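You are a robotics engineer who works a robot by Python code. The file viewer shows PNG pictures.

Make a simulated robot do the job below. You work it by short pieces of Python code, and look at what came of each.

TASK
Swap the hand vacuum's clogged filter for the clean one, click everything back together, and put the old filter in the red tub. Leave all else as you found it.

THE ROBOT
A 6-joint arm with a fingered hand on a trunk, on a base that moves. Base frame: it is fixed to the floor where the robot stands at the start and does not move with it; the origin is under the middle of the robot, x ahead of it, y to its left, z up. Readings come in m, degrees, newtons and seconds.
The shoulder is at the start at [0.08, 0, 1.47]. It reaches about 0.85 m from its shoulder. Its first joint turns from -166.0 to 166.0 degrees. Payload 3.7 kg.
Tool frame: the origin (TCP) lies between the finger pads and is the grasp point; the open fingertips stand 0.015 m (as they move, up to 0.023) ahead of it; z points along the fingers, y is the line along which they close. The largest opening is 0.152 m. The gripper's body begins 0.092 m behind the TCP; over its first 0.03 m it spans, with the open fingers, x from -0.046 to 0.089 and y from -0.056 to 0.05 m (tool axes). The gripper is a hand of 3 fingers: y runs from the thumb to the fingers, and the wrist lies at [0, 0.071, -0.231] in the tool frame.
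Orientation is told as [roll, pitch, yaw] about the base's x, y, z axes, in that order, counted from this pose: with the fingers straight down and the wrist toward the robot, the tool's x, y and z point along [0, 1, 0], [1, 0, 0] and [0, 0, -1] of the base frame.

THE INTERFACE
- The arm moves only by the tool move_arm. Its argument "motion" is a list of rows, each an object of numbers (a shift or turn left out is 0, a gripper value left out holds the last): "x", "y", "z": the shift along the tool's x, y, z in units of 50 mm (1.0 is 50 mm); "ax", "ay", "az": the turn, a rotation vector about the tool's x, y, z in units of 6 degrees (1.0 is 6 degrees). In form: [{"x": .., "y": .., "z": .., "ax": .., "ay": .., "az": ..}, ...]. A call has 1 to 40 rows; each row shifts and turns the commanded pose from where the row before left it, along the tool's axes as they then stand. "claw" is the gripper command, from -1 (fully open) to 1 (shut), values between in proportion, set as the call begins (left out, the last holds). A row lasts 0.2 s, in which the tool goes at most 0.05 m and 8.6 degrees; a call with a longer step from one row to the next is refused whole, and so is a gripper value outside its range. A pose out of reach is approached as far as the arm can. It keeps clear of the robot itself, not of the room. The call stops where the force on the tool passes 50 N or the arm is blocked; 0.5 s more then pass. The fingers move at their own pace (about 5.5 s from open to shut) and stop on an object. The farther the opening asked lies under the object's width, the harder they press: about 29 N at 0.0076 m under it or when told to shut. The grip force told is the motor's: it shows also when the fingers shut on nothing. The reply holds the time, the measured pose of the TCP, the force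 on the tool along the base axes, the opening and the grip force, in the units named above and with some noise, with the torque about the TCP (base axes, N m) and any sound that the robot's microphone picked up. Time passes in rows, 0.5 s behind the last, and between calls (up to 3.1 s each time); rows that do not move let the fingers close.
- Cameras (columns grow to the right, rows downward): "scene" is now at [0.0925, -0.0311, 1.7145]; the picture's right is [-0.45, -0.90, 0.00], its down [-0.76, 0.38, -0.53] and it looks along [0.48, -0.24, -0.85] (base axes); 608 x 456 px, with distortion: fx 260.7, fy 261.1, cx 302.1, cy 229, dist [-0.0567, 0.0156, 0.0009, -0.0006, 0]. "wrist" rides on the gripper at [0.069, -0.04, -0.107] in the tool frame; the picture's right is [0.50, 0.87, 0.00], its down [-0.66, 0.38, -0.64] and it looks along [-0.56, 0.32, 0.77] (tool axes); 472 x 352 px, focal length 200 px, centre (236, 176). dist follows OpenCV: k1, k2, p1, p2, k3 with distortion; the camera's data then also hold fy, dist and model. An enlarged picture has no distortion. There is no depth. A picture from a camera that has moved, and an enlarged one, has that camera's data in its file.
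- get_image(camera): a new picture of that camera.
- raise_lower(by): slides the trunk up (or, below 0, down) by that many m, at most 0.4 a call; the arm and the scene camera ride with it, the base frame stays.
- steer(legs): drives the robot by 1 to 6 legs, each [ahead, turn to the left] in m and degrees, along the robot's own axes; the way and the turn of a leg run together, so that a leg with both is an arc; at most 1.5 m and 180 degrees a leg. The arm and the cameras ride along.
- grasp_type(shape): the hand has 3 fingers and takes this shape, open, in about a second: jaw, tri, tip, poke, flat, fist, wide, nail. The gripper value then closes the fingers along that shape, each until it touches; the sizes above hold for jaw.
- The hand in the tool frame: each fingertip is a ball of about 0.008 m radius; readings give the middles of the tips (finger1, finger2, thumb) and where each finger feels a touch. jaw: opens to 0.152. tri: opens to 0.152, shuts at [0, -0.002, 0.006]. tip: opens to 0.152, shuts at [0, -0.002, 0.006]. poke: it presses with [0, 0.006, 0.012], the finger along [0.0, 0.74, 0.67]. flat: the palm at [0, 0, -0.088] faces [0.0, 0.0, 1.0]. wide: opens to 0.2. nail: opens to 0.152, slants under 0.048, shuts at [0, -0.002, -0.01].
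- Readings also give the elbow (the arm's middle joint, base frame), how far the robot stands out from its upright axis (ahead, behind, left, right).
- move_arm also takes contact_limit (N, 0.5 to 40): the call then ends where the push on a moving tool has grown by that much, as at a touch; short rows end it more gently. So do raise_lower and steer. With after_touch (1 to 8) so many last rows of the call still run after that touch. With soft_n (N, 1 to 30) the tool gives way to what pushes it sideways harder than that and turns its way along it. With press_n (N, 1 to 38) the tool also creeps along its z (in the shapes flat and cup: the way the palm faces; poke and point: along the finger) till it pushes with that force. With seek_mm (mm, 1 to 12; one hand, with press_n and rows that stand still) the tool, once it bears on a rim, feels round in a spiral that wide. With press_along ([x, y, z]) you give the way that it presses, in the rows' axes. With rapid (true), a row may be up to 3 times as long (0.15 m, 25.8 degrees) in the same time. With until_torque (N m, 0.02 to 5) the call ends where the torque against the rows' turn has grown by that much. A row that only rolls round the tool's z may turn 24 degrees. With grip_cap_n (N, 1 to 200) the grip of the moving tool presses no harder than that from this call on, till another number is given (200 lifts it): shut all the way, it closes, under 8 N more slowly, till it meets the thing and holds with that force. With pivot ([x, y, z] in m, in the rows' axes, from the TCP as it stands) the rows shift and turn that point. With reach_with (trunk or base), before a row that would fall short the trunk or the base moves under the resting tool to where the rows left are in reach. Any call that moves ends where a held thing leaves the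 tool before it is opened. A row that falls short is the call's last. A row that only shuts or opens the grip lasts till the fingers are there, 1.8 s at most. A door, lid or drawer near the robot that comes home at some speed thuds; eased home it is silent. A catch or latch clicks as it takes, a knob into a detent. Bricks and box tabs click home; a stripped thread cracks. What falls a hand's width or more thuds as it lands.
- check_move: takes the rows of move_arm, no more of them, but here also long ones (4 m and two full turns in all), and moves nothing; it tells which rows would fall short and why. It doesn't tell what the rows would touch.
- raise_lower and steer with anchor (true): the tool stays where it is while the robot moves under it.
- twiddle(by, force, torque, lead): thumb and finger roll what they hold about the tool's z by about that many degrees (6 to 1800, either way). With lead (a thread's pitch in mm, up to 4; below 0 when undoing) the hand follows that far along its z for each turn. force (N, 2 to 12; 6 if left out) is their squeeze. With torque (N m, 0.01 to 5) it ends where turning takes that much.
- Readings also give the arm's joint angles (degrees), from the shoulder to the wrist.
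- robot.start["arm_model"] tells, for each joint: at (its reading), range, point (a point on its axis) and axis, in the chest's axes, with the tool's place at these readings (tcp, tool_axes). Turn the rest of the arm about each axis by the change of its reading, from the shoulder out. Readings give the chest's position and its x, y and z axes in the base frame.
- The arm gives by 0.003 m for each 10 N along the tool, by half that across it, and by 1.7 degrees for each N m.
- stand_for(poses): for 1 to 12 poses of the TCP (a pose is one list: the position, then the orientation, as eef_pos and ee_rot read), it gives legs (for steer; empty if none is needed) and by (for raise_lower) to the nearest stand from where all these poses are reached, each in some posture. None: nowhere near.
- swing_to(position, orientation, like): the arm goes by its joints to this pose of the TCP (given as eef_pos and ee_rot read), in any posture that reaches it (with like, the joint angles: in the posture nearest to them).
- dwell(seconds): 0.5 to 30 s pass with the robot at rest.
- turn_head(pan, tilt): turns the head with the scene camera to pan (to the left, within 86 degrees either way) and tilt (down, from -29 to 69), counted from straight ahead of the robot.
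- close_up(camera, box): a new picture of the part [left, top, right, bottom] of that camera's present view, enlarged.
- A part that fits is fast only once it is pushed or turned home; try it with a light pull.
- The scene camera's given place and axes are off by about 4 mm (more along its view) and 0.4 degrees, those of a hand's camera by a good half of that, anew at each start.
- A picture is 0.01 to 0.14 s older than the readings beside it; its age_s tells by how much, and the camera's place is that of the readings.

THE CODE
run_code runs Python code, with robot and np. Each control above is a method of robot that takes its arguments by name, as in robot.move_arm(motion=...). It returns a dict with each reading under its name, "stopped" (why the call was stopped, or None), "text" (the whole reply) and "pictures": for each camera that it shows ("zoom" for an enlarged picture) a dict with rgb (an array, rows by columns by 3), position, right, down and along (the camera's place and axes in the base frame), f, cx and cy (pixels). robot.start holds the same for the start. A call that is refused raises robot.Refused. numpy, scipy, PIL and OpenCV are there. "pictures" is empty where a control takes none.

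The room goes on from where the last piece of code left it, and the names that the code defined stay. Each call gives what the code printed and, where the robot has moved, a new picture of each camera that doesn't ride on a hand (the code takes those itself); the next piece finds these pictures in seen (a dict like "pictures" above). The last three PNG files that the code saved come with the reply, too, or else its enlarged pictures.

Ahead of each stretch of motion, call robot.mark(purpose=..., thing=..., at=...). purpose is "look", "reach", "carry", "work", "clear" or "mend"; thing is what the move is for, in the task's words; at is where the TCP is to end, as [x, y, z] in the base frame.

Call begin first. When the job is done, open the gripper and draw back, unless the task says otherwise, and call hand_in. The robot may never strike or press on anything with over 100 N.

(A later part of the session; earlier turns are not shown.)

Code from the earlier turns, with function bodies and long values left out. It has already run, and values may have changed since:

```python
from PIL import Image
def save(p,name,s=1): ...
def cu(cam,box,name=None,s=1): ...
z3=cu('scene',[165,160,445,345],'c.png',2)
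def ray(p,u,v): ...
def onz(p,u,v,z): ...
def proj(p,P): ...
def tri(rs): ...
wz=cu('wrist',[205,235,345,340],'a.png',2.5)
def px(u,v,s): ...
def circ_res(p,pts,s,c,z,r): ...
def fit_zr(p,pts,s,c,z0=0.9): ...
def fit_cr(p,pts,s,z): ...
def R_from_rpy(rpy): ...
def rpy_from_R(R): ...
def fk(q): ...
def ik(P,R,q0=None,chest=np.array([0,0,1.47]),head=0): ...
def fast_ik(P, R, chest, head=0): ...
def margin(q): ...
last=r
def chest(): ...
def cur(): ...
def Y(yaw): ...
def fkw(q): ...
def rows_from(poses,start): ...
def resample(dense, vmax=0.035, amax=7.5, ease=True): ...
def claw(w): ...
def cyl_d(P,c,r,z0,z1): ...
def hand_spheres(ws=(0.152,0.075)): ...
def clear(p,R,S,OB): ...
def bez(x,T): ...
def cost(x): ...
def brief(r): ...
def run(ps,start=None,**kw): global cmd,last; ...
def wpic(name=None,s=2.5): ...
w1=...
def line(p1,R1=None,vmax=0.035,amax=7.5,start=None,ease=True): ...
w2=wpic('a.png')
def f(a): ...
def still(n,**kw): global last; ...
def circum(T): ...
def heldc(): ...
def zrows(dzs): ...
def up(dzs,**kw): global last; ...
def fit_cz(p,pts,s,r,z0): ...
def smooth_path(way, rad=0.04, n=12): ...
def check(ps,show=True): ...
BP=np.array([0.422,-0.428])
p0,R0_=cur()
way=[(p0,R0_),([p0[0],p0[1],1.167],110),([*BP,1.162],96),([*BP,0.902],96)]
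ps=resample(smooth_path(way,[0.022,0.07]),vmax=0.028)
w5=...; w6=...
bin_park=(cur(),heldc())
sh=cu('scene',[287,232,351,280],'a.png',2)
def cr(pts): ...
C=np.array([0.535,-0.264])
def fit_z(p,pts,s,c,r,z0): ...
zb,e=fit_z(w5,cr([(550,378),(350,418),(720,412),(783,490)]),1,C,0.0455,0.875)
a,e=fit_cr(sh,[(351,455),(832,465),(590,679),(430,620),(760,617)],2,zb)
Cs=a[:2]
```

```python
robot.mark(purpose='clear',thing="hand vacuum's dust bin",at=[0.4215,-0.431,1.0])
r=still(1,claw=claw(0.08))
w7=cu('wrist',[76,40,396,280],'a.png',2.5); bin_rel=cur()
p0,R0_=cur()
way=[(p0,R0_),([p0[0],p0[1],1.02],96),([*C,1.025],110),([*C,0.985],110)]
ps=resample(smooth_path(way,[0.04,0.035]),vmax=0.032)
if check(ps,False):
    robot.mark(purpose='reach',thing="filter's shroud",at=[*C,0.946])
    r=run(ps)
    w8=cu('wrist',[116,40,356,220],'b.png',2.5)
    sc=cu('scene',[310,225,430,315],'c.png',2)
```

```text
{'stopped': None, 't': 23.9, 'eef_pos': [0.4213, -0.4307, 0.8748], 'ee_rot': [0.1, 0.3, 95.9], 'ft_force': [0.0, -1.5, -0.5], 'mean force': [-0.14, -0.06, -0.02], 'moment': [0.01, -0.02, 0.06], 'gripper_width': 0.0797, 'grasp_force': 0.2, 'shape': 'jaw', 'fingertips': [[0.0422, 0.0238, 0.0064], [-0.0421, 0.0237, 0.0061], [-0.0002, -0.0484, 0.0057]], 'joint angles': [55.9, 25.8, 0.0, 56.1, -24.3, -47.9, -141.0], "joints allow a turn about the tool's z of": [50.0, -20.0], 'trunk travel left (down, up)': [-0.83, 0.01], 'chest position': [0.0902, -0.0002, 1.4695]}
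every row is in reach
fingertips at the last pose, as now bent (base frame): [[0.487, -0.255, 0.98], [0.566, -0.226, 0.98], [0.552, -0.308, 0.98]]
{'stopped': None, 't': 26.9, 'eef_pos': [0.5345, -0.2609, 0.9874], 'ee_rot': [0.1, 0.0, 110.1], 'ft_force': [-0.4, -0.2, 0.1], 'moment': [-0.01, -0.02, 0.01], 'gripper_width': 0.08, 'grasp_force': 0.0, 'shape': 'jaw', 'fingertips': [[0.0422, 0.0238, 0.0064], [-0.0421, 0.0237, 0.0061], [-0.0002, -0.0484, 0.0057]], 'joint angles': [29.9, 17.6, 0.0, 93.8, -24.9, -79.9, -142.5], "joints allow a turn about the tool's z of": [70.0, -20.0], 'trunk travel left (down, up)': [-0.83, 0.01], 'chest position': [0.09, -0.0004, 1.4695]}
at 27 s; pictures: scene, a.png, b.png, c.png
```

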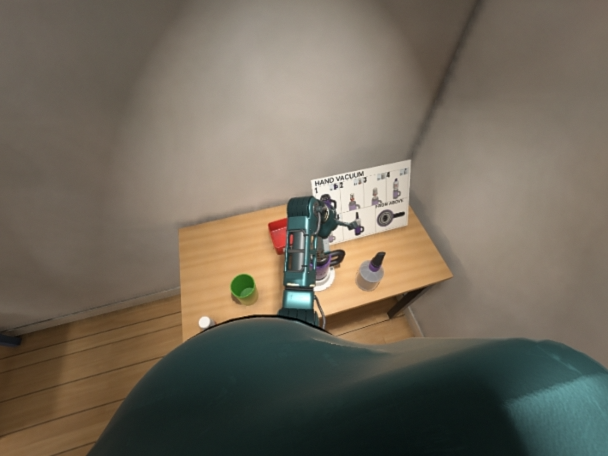

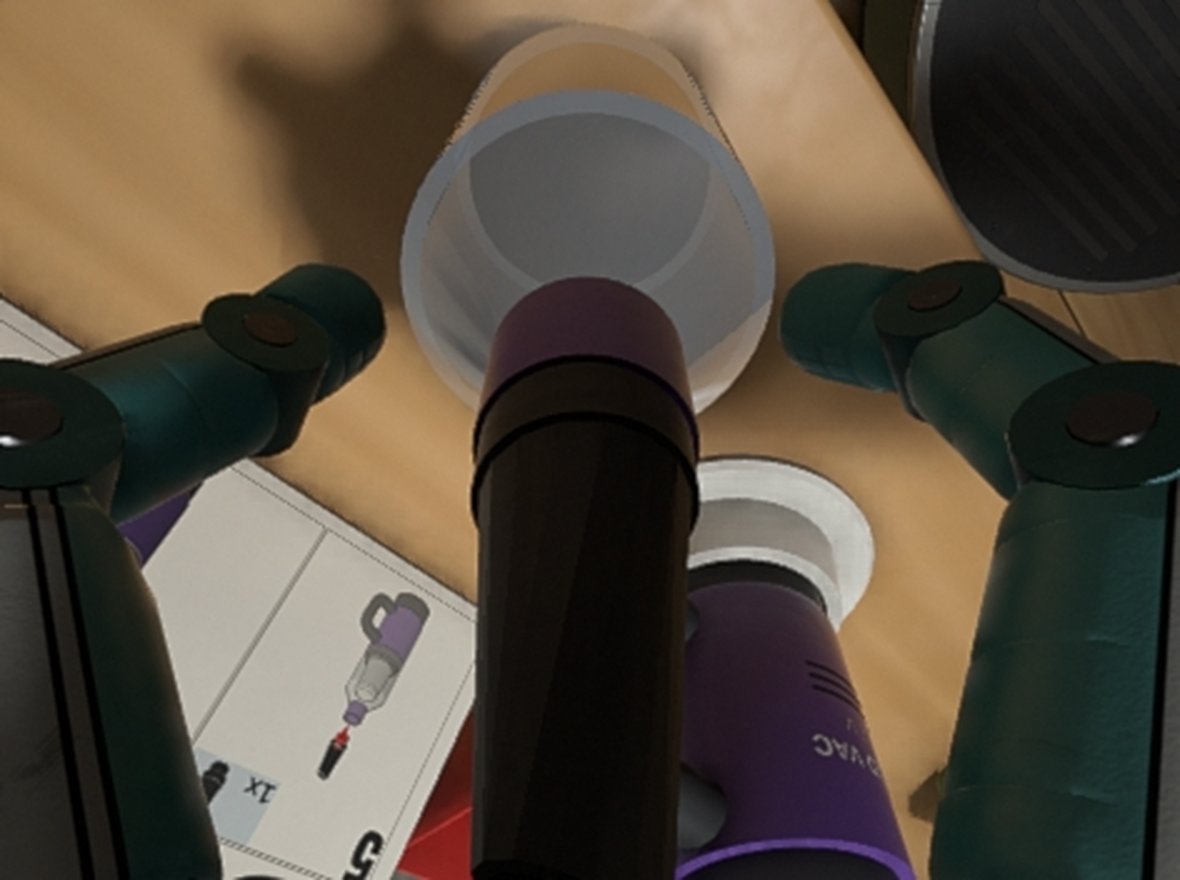

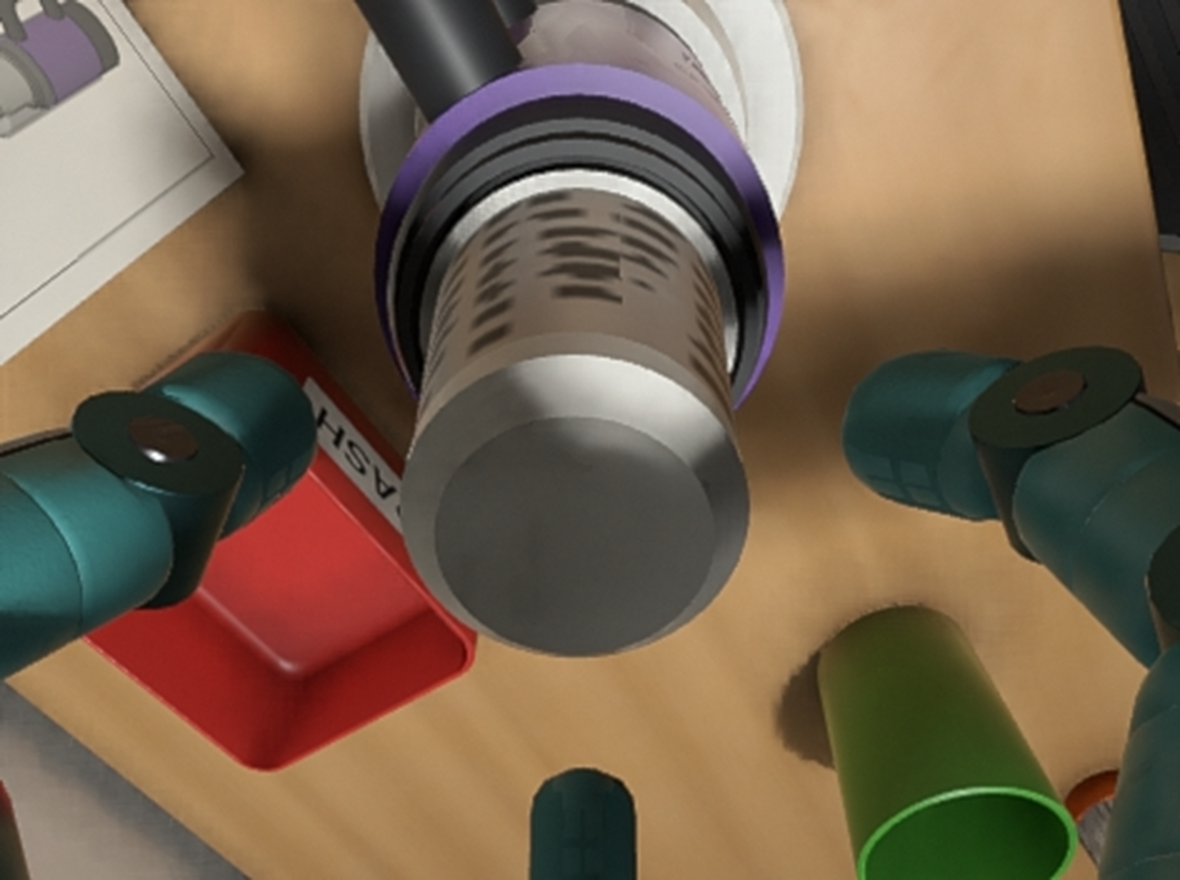

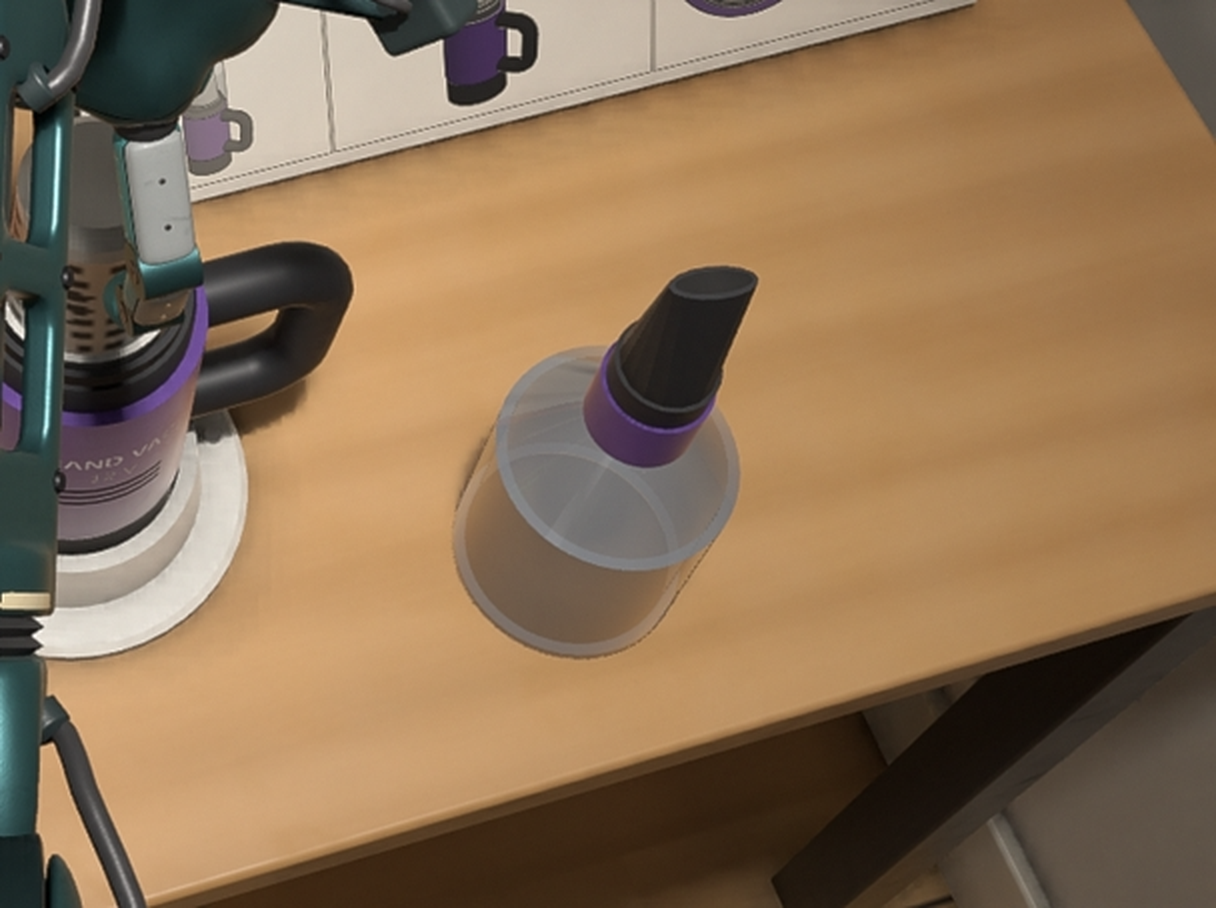

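```python
binpic=sc
print('body top',fit_cz(w8,[(375,268),(785,270),(582,63),(725,123),(437,122),(745,395)],2.5,0.0454,0.876))
print('body top z fixed',fit_cr(w8,[(375,268),(785,270),(582,63),(725,123),(437,122),(745,395)],2.5,0.876))
print('sh edge',fit_cz(w8,[(400,502),(750,505),(576,354),(700,398),(452,398)],2.5,0.0258,0.97))
print('sh edge z fixed',fit_cr(w8,[(400,502),(750,505),(576,354),(700,398),(452,398)],2.5,0.9696))
print('sh flat',fit_cz(w8,[(435,535),(715,538),(575,417),(575,654)],2.5,0.0201,0.976))
print('sh flat z fixed',fit_cr(w8,[(435,535),(715,538),(575,417),(575,654)],2.5,0.9762))
print('bin parked',fit_cz(w7,[(401,265),(776,265),(588,90),(710,135),(466,135)],2.5,0.0455,0.81))
```

```text
body top (array([ 0.5356, -0.2626,  0.8742]), np.float64(0.0002))
body top z fixed (array([ 0.5352, -0.2631,  0.045 ]), np.float64(0.0002))
sh edge (array([ 0.5354, -0.2633,  0.9696]), np.float64(0.0001))
sh edge z fixed (array([ 0.5354, -0.2633,  0.0258]), np.float64(0.0001))
sh flat (array([ 0.5358, -0.263 ,  0.9752]), np.float64(0.0))
sh flat z fixed (array([ 0.5354, -0.2635,  0.0199]), np.float64(0.0))
bin parked (array([ 0.4195, -0.4299,  0.8131]), np.float64(0.0002))
at 27 s; pictures: none, as the robot has not moved
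```

```python
C=np.array([0.535,-0.2636])
robot.mark(purpose='reach',thing="filter's shroud",at=[*C,0.942])
r=run(line([*C,0.942],Y(110),vmax=0.02),claw=claw(0.072))
w9=cu('wrist',[116,40,356,220],'a.png',2.5); sh_pre=cur()
r=still(2,claw=1)
print(heldc()); sh_grasp=(cur(),last['fingertips'])
w10=cu('wrist',[116,40,356,220],'b.png',2.5)
if r['gripper_width']>0.04 and r['grasp_force']>20:
    robot.mark(purpose='work',thing="filter's shroud",at=[*C,0.962])
    r=up([0.002]*10)
    w11=cu('wrist',[116,40,356,220],'c.png',2.5)
```

```text
{'stopped': None, 't': 28.2, 'eef_pos': [0.5347, -0.2658, 0.9413], 'ee_rot': [0.1, 0.0, 110.0], 'ft_force': [0.3, 0.1, 0.0], 'moment': [-0.01, 0.02, 0.02], 'gripper_width': 0.0708, 'grasp_force': 0.0, 'shape': 'jaw', 'fingertips': [[0.0379, 0.022, 0.0066], [-0.0384, 0.0222, 0.0055], [0.0005, -0.0437, 0.0062]], 'joint angles': [30.4, 16.8, 0.0, 84.8, -25.7, -70.8, -138.6], "joints allow a turn about the tool's z of": [100.0, -20.0], 'trunk travel left (down, up)': [-0.83, 0.01], 'chest position': [0.0901, -0.0002, 1.4695]}
{'stopped': None, 't': 29.8, 'eef_pos': [0.5358, -0.2655, 0.9407], 'ee_rot': [0.0, 0.0, 110.1], 'ft_force': [0.6, 0.2, 0.2], 'mean force': [-0.14, 0.06, 0.13], 'moment': [-0.06, 0.04, 0.03], 'gripper_width': 0.0487, 'grasp_force': 28.4, 'shape': 'jaw', 'fingertips': [[0.0293, 0.0171, 0.0057], [-0.0259, 0.0155, 0.0054], [0.0001, -0.0315, 0.0056]], 'touch': [[0.0251, 0.0143, 0.0064], [-0.0209, 0.0129, 0.0059], [-0.0004, -0.0271, 0.0064]], 'joint angles': [30.3, 16.9, 0.0, 84.8, -25.8, -70.8, -138.5], "joints allow a turn about the tool's z of": [100.0, -20.0], 'trunk travel left (down, up)': [-0.83, 0.01], 'chest position': [0.0901, -0.0001, 1.4695]}
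(array([ 0.5337, -0.2659,  0.9347]), array([0.0022, 0.0003]), np.float64(0.0319))
{'stopped': None, 't': 32.3, 'eef_pos': [0.5343, -0.2638, 0.9595], 'ee_rot': [0.0, 0.0, 110.1], 'ft_force': [-0.1, 1.0, 0.1], 'moment': [0.01, -0.01, 0.0], 'gripper_width': 0.0487, 'grasp_force': 29.5, 'shape': 'jaw', 'fingertips': [[0.0293, 0.0171, 0.0057], [-0.0259, 0.0155, 0.0054], [0.0001, -0.0315, 0.0056]], 'touch': [[0.025, 0.014, 0.0068], [-0.021, 0.0134, 0.0061], [0.0001, -0.0268, 0.0062]], 'joint angles': [30.3, 16.9, 0.0, 88.7, -25.2, -74.4, -140.3], "joints allow a turn about the tool's z of": [80.0, -20.0], 'trunk travel left (down, up)': [-0.83, 0.01], 'chest position': [0.0902, -0.0001, 1.4695]}
at 32 s; pictures: scene, a.png, b.png, c.png
```

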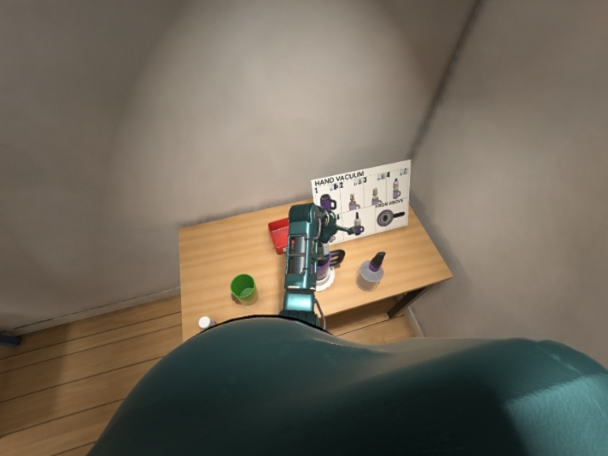

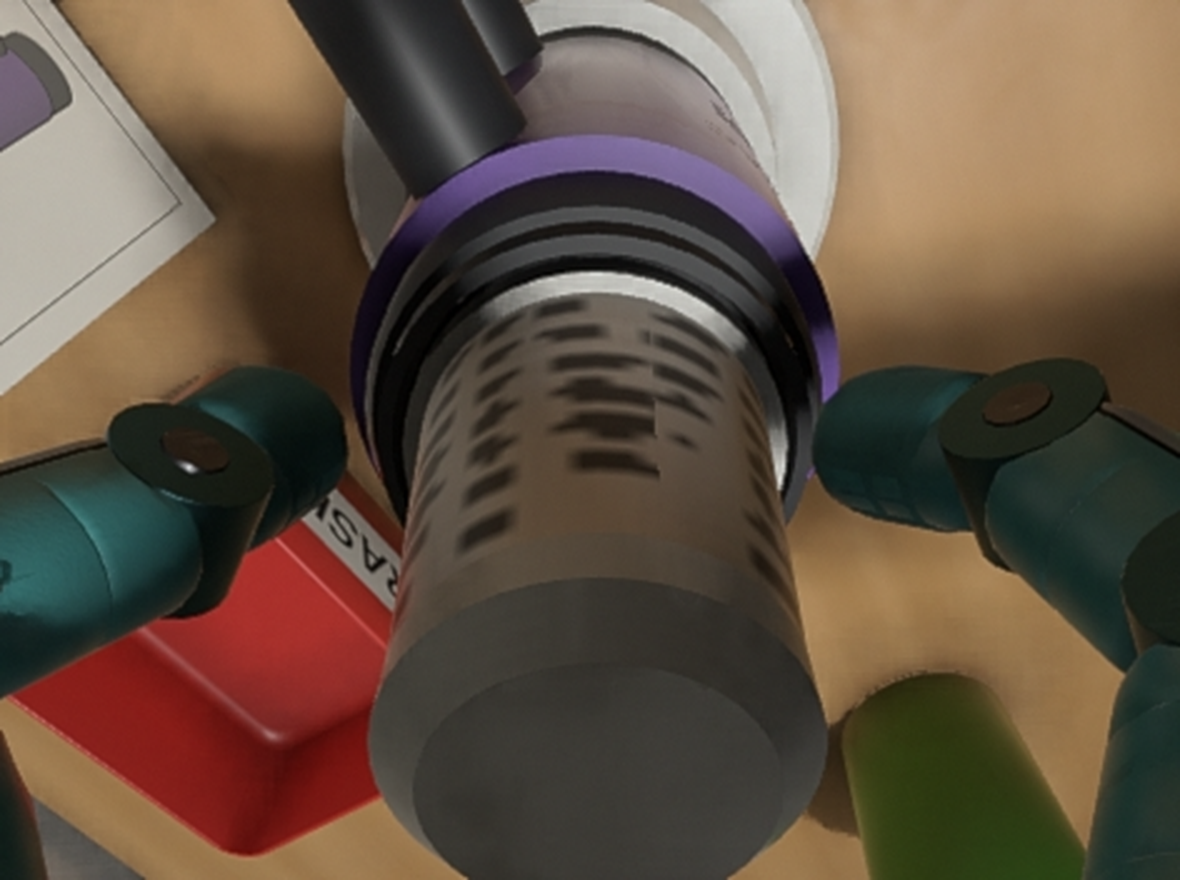

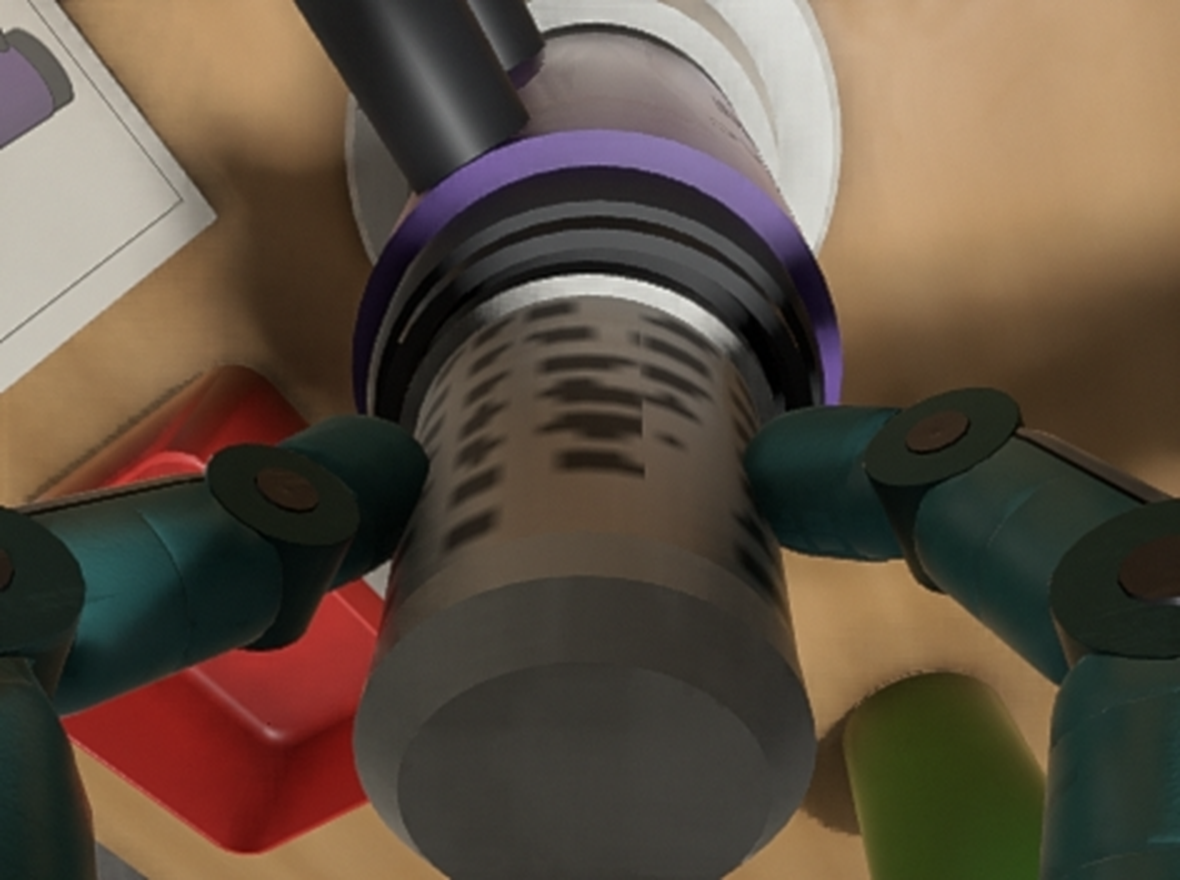

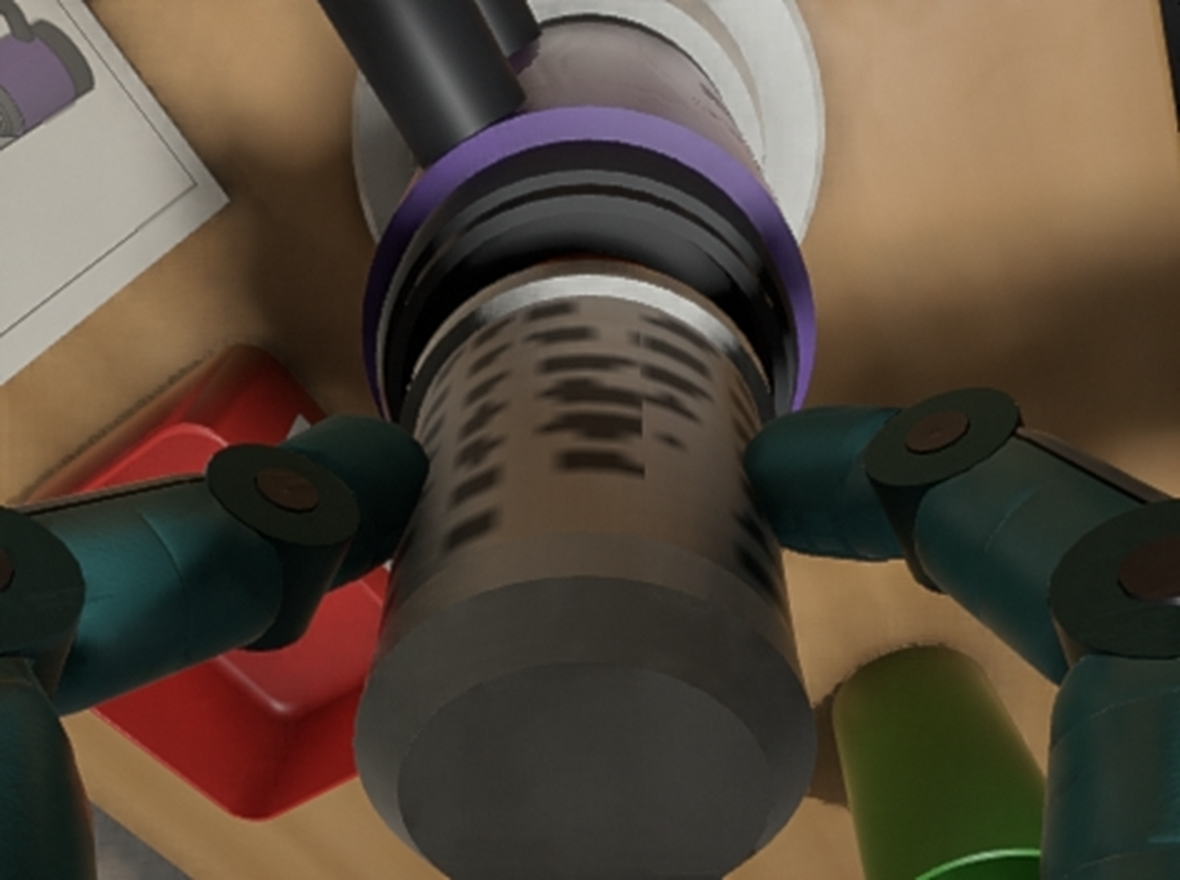

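```python
SP=np.array([0.475,-0.125])
p0,R0_=cur()
way=[(p0,R0_),([p0[0],p0[1],1.05],110),([*SP,1.04],114),([*SP,0.785],114)]
ps=resample(smooth_path(way,[0.022,0.06]),vmax=0.03)
ok=check(ps+[(np.array([*SP,0.755]),Y(114))],True)
if ok:
    robot.mark(purpose='carry',thing="filter's shroud",at=[*SP,0.764])
    r=run(ps)
    if r['stopped'] is None:
        r=up([-0.004]*3+[-0.003]*7,contact_limit=3)
        w12=wpic('b.png')
    sc=cu('scene',[260,215,380,305],'c.png',2)
```

```text
[ 0.534 -0.264  0.974] [  0.   0. 110.] [  30.   17.   92.  -25.  -77. -142.] 0.0
[ 0.534 -0.264  1.003] [  0.   0. 110.] [  30.   18.   96.  -25.  -83. -144.] 0.0
[ 0.534 -0.264  1.032] [  0.   0. 110.] [  30.   20.  100.  -24.  -88. -146.] 0.0
[ 0.526 -0.245  1.049] [  0.   0. 111.] [  28.   19.  107.  -25.  -93. -147.] 0.0
[ 0.515 -0.218  1.047] [  0.   0. 111.] [  26.   15.  112.  -26.  -95. -147.] 0.0
[ 0.503 -0.191  1.045] [  0.   0. 112.] [  22.   12.  116.  -28.  -97. -145.] 0.0
[ 0.492 -0.165  1.041] [  0.   0. 113.] [  19.    8.  120.  -29.  -98. -144.] 0.0
[ 0.482 -0.141  1.028] [  0.   0. 114.] [  15.    5.  122.  -30.  -98. -141.] 0.0
[ 0.476 -0.128  1.004] [  0.   0. 114.] [  13.    1.  120.  -31.  -94. -137.] 0.0
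[ 0.475 -0.125  0.975] [  0.   0. 114.] [  12.   -1.  116.  -31.  -89. -133.] 0.0
[ 0.475 -0.125  0.945] [  0.   0. 114.] [  12.   -2.  110.  -31.  -83. -130.] 0.0
[ 0.475 -0.125  0.916] [  0.   0. 114.] [  12.   -3.  105.  -32.  -78. -126.] 0.0
[ 0.475 -0.125  0.887] [  0.   0. 114.] [  12.   -3.   98.  -33.  -72. -123.] 0.0
[ 0.475 -0.125  0.858] [  0.   0. 114.] [  12.   -2.   92.  -34.  -67. -119.] 0.0
[ 0.475 -0.125  0.829] [  0.   0. 114.] [  12.   -1.   84.  -36.  -62. -115.] 0.0
[ 0.475 -0.125  0.8  ] [  0.   0. 114.] [  12.    0.   75.  -39.  -56. -110.] 0.0
[ 0.475 -0.125  0.785] [  0.   0. 114.] [  12.    2.   71.  -40.  -53. -107.] 0.0
[ 0.475 -0.125  0.755] [  0.   0. 114.] [  12.    5.   59.  -45.  -47. -100.] 0.0
every row is in reach
fingertips at the last pose, as now bent (base frame): [[0.444, -0.123, 0.75], [0.495, -0.102, 0.751], [0.49, -0.156, 0.75]]
{'stopped': None, 't': 36.2, 'eef_pos': [0.4789, -0.128, 0.7841], 'ee_rot': [-0.2, -0.1, 113.7], 'ft_force': [-0.1, -0.2, -0.9], 'moment': [0.02, -0.01, 0.0], 'gripper_width': 0.049, 'grasp_force': 29.2, 'shape': 'jaw', 'fingertips': [[0.0293, 0.0171, 0.0057], [-0.0259, 0.0155, 0.0054], [0.0001, -0.0315, 0.0056]], 'touch': [[0.0252, 0.0138, 0.0062], [-0.0208, 0.0129, 0.0055], [-0.0002, -0.0268, 0.006]], 'joint angles': [13.1, 2.3, 0.0, 69.5, -40.0, -52.6, -107.3], "joints allow a turn about the tool's z of": [160.0, -40.0], 'trunk travel left (down, up)': [-0.83, 0.01], 'chest position': [0.0901, 0.0, 1.4695]}
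{'stopped': "stopped in row 7: the force on the tool changed by as much as was asked; the commanded pose now lies on the row's line, as far along as the tool got", 't': 38.1, 'eef_pos': [0.4772, -0.126, 0.7669], 'ee_rot': [-0.1, 0.0, 113.7], 'ft_force': [-0.3, 0.0, 1.5], 'moment': [-0.03, 0.05, 0.0], 'gripper_width': 0.0492, 'grasp_force': 28.4, 'shape': 'jaw', 'fingertips': [[0.0293, 0.0171, 0.0057], [-0.0259, 0.0155, 0.0054], [-0.0001, -0.0313, 0.0043]], 'touch': [[0.0245, 0.0141, 0.0064], [-0.0209, 0.013, 0.0062], [0.0003, -0.0268, 0.0061]], 'joint angles': [12.6, 3.9, 0.0, 63.3, -42.8, -49.4, -102.8], "joints allow a turn about the tool's z of": [80.0, -30.0], 'trunk travel left (down, up)': [-0.83, 0.01], 'chest position': [0.0902, -0.0001, 1.4695], 'stopped in row 7': "the force on the tool changed by as much as was asked; the commanded pose now lies on the row's line, as far along as the tool got"}
at 38 s; pictures: scene, b.png, c.png
```

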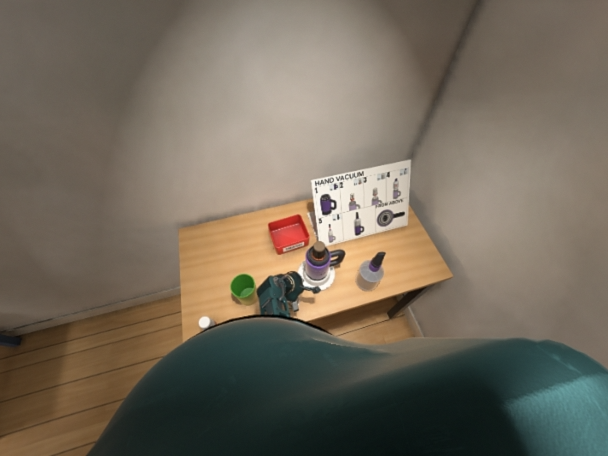

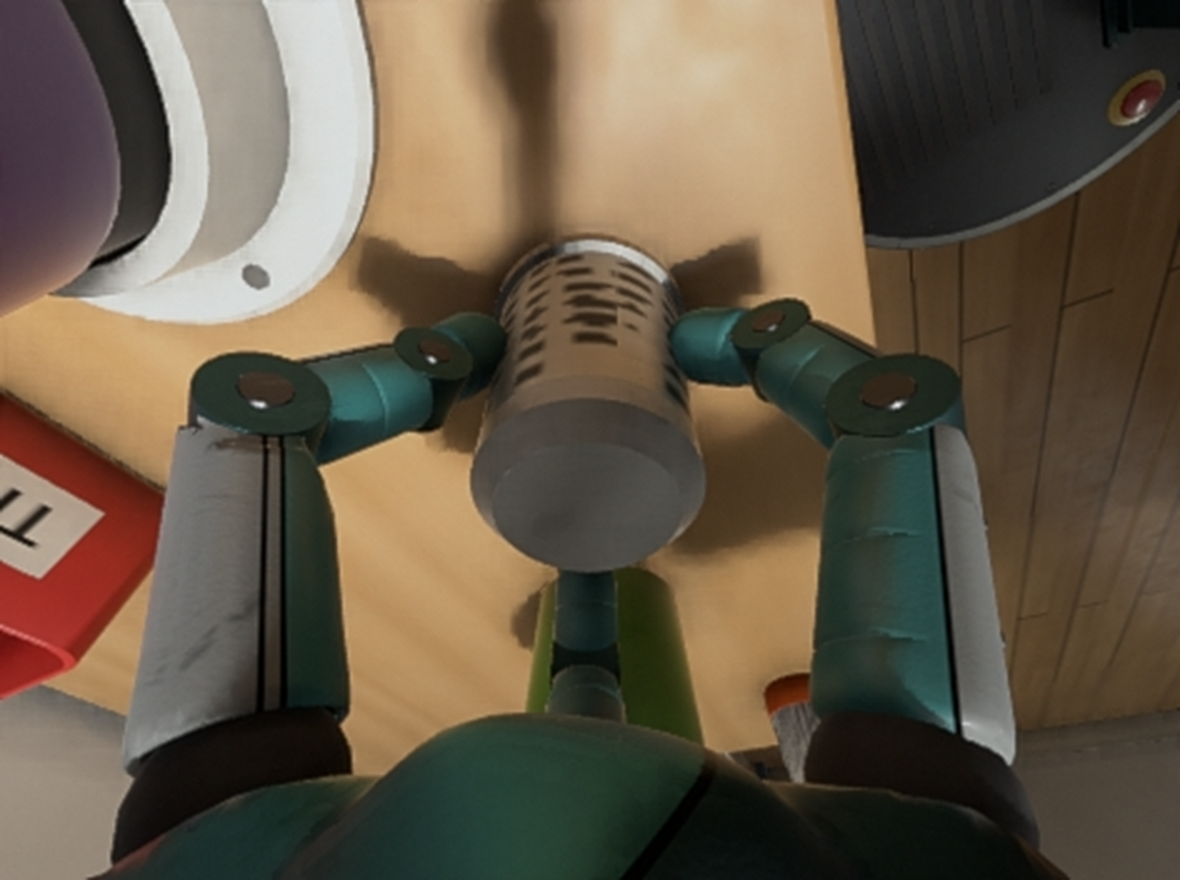

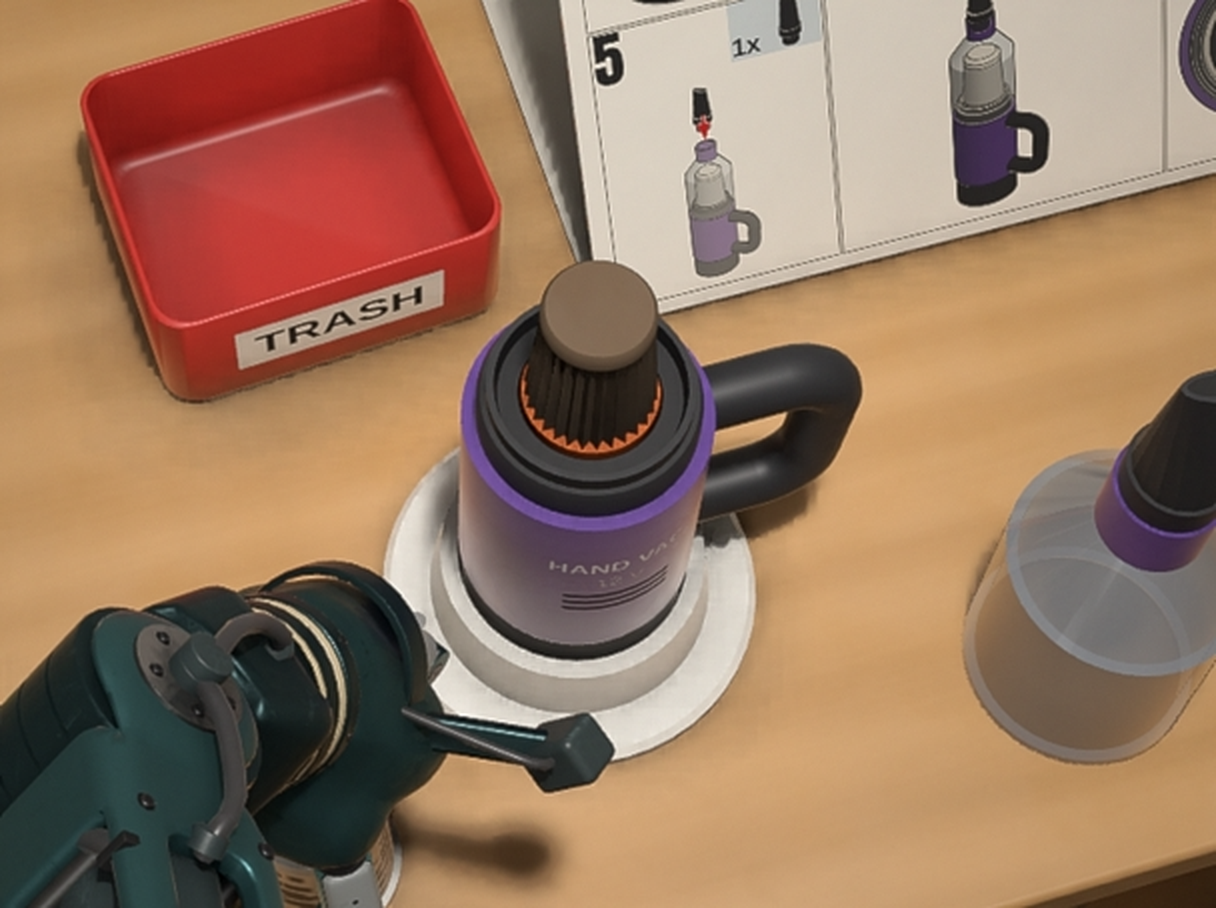

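```python
sh_park=(cur(),heldc());print(sh_park)
of=cu('scene',[295,236,343,272],'a.png',2)
print('screw',tri([ray(w12,*px(256,276,2.5)),ray(wz,*px(617,271,2.5))]))
```

```text
((array([ 0.4772, -0.126 ,  0.7669]), array([[-9.15661199e-01, -4.01947777e-01,  1.59813190e-03],
       [-4.01947164e-01,  9.15662593e-01,  7.01530856e-04],
       [-1.74532837e-03,  1.08420217e-19, -9.99998477e-01]])), (array([ 0.475 , -0.1264,  0.7609]), array([0.0022, 0.0005]), np.float64(0.0318)))
screw (array([ 0.54294875, -0.20156696,  0.72911238]), [0.0013720724898536622, 0.0013720724898534928])
at 38 s; pictures: a.png
```

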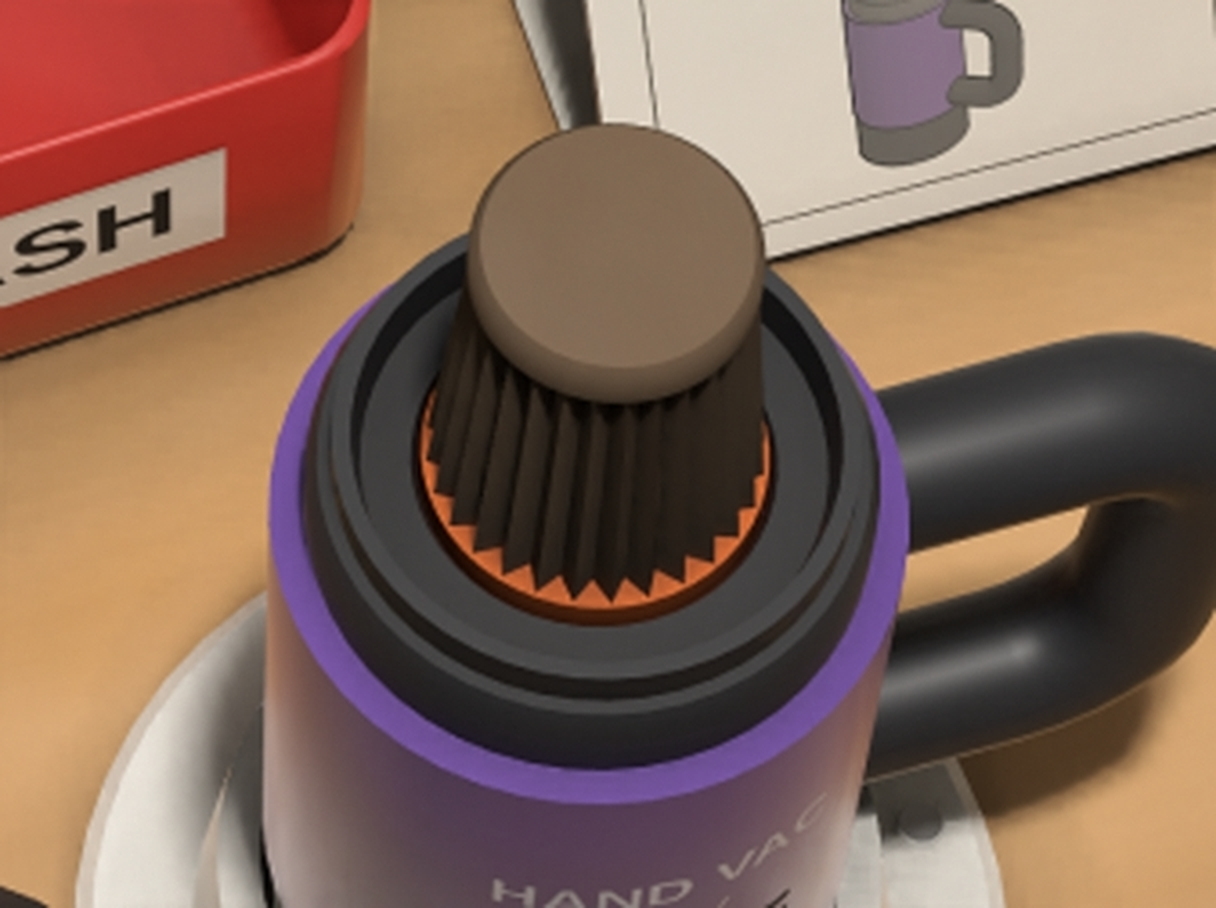

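```python
a,e=fit_cr(of,[(270,505),(910,520),(590,804),(400,740),(800,735)],2,0.876);print(a,e);Cs=a[:2]
print('cap top',fit_zr(of,[(478,243),(757,248),(617,367),(617,125)],2,Cs,.95))
print('orange top',fit_zr(of,[(421,450),(771,455),(597,609)],2,Cs,.89))
print('hole',fit_zr(of,[(415,462),(777,466),(597,625)],2,Cs,.89))
robot.mark(purpose='clear',thing="filter's shroud",at=[0.477,-0.126,0.9])
r=still(1,claw=claw(0.074))
w13=cu('wrist',[116,40,356,220],'a.png',2.5); sh_rel=cur()
p0,R0_=cur()
way=[(p0,R0_),([p0[0],p0[1],1.0],114),([*C,1.005],110),([*C,0.97],110)]
ps=resample(smooth_path(way,[0.08,0.03]),vmax=0.036)
if check(ps,False):
    robot.mark(purpose='reach',thing="clogged filter",at=[*C,0.922])
    r=run(ps)
    w14=cu('wrist',[116,40,356,220],'b.png',2.5)
```

```text
[ 0.528  -0.2664  0.0452] 0.0003
cap top (array([0.9535, 0.0182]), np.float64(0.0005))
orange top (array([0.8939, 0.0244]), np.float64(0.0))
hole (array([0.8909, 0.0253]), np.float64(0.0002))
{'stopped': None, 't': 39.5, 'eef_pos': [0.4769, -0.1259, 0.7665], 'ee_rot': [-0.2, -0.1, 113.7], 'ft_force': [0.7, -0.2, 0.0], 'mean force': [-0.05, 0.09, 0.89], 'moment': [-0.02, -0.02, 0.0], 'gripper_width': 0.0746, 'grasp_force': 0.1, 'shape': 'jaw', 'fingertips': [[0.0393, 0.023, 0.0059], [-0.0389, 0.0229, 0.0059], [-0.0001, -0.0448, 0.0054]], 'joint angles': [12.7, 3.9, 0.0, 63.2, -42.7, -49.3, -102.8], "joints allow a turn about the tool's z of": [80.0, -30.0], 'trunk travel left (down, up)': [-0.83, 0.01], 'chest position': [0.0901, 0.0, 1.4695]}
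every row is in reach
fingertips at the last pose, as now bent (base frame): [[0.491, -0.256, 0.964], [0.565, -0.229, 0.964], [0.551, -0.306, 0.964]]
{'stopped': None, 't': 42.4, 'eef_pos': [0.5366, -0.2647, 0.97], 'ee_rot': [0.1, 0.0, 110.2], 'ft_force': [0.1, -0.3, -0.2], 'moment': [0.0, 0.03, 0.0], 'gripper_width': 0.0747, 'grasp_force': 0.0, 'shape': 'jaw', 'fingertips': [[0.0393, 0.023, 0.0059], [-0.0389, 0.0229, 0.0059], [-0.0001, -0.0448, 0.0054]], 'joint angles': [30.3, 17.4, 0.0, 90.5, -25.0, -76.3, -141.4], "joints allow a turn about the tool's z of": [80.0, -20.0], 'trunk travel left (down, up)': [-0.83, 0.01], 'chest position': [0.0899, 0.002, 1.4707]}
at 42 s; pictures: scene, a.png, b.png
```

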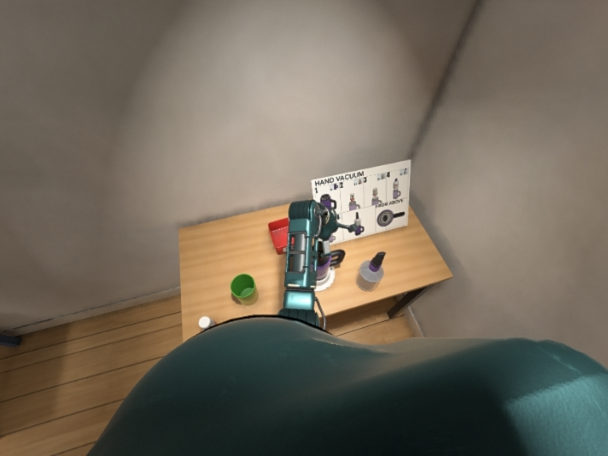

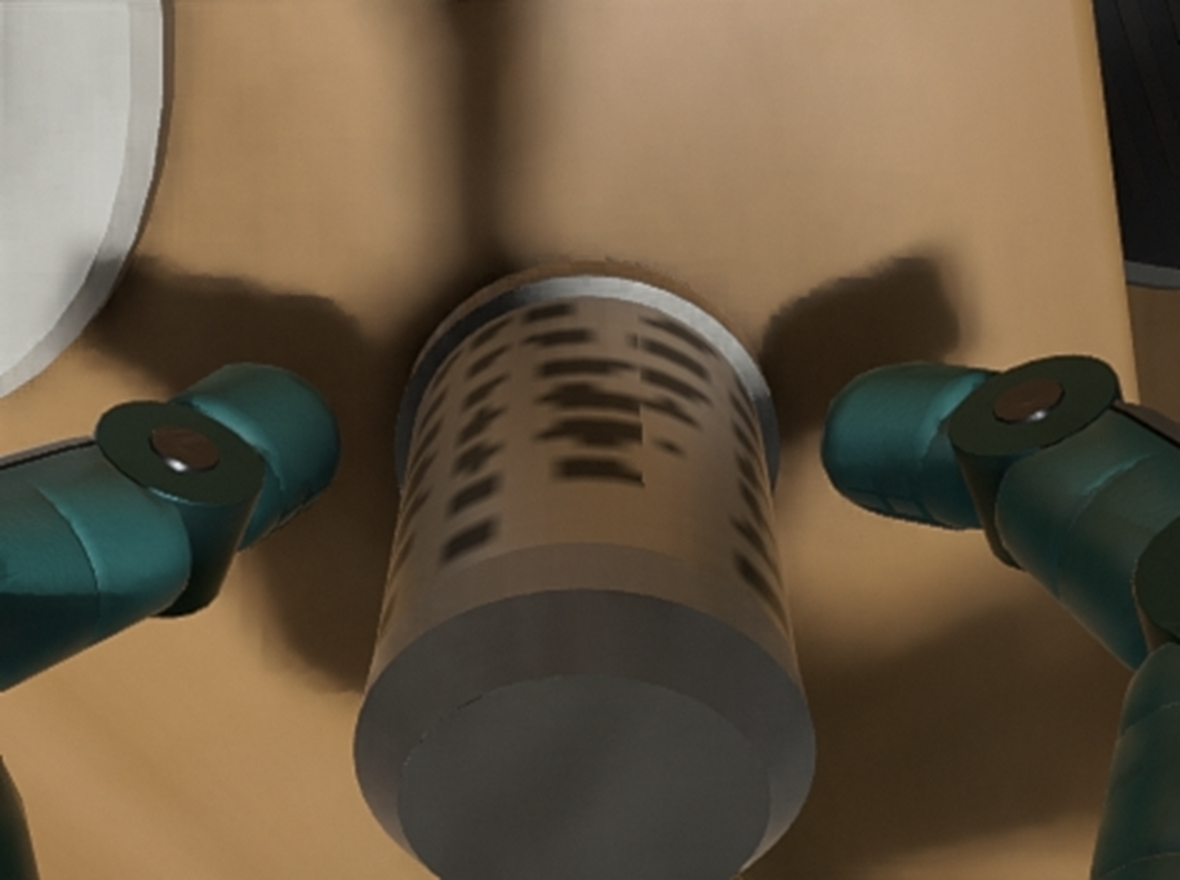

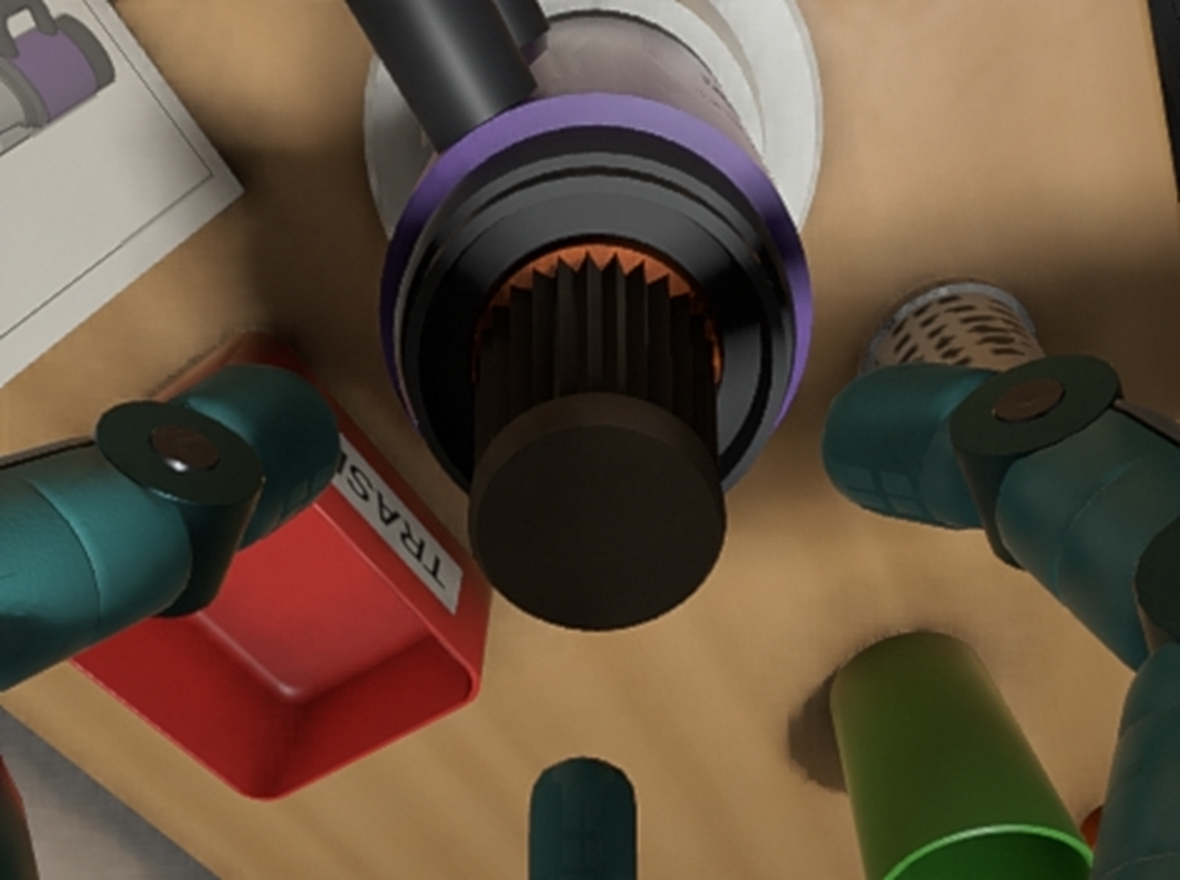

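```python
print('body top',fit_cz(w14,[(380,312),(813,315),(596,93),(750,158),(443,156)],2.5,0.0453,0.876))
print('cap',fit_cz(w14,[(473,528),(722,530),(597,426),(598,631)],2.5,0.0182,0.954))
robot.mark(purpose='reach',thing="clogged filter",at=[0.5353,-0.2636,0.922])
r=run(line([0.5353,-0.2633,0.922],Y(110),vmax=0.02),claw=claw(0.06))
w15=cu('wrist',[116,70,356,250],'a.png',2.5); of_pre=cur()
r=still(2,claw=1)
print(heldc()); of_grasp=(cur(),last['fingertips'])
w16=cu('wrist',[116,70,356,250],'b.png',2.5)
if r['gripper_width']>0.03 and r['grasp_force']>20:
    robot.mark(purpose='work',thing="clogged filter",at=[*C,0.942])
    r=up([0.002]*10)
    w17=cu('wrist',[116,70,356,250],'c.png',2.5)
```

```text
body top (array([ 0.535 , -0.2635,  0.8755]), np.float64(0.0002))
cap (array([ 0.5346, -0.2639,  0.9539]), np.float64(0.0004))
{'stopped': None, 't': 43.7, 'eef_pos': [0.5341, -0.2631, 0.9238], 'ee_rot': [0.0, 0.1, 110.2], 'ft_force': [1.0, -0.3, -0.6], 'moment': [0.0, 0.02, 0.02], 'gripper_width': 0.0598, 'grasp_force': 0.1, 'shape': 'jaw', 'fingertips': [[0.034, 0.0192, 0.0062], [-0.0335, 0.0187, 0.006], [0.0007, -0.0378, 0.0062]], 'joint angles': [30.1, 16.0, 0.0, 82.0, -26.6, -67.4, -136.6], "joints allow a turn about the tool's z of": [170.0, -20.0], 'trunk travel left (down, up)': [-0.83, 0.01], 'chest position': [0.0899, 0.0018, 1.4707]}
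{'stopped': None, 't': 45.5, 'eef_pos': [0.5341, -0.2634, 0.9238], 'ee_rot': [0.0, 0.1, 110.2], 'ft_force': [-0.6, 0.0, 1.0], 'mean force': [0.04, 0.08, 0.13], 'moment': [-0.01, 0.03, 0.0], 'gripper_width': 0.0373, 'grasp_force': 20.5, 'shape': 'jaw', 'fingertips': [[0.0243, 0.0144, 0.0053], [-0.0209, 0.0116, 0.0062], [0.0006, -0.029, 0.0058]], 'touch': [[0.0197, 0.0113, 0.0062], [-0.016, 0.0096, 0.0053], [0.0005, -0.0233, 0.0065]], 'joint angles': [30.1, 16.0, 0.0, 82.0, -26.6, -67.5, -136.7], "joints allow a turn about the tool's z of": [170.0, -20.0], 'trunk travel left (down, up)': [-0.83, 0.01], 'chest position': [0.09, 0.0016, 1.4707]}
(array([ 0.5323, -0.2661,  0.9178]), array([ 0.0026, -0.0019]), np.float64(0.0271))
{'stopped': None, 't': 48.0, 'eef_pos': [0.5349, -0.2619, 0.9417], 'ee_rot': [0.0, 0.1, 110.2], 'ft_force': [1.2, 0.6, 0.5], 'moment': [-0.04, 0.03, 0.02], 'gripper_width': 0.0374, 'grasp_force': 20.2, 'shape': 'jaw', 'fingertips': [[0.0243, 0.0144, 0.0053], [-0.0209, 0.0116, 0.0062], [0.0006, -0.029, 0.0058]], 'touch': [[0.02, 0.011, 0.0066], [-0.0164, 0.0089, 0.0063], [-0.0007, -0.0237, 0.0068]], 'joint angles': [30.0, 16.0, 0.0, 86.2, -25.9, -71.2, -138.5], "joints allow a turn about the tool's z of": [90.0, -20.0], 'trunk travel left (down, up)': [-0.83, 0.01], 'chest position': [0.09, 0.0016, 1.4707]}
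at 48 s; pictures: scene, a.png, b.png, c.png
```

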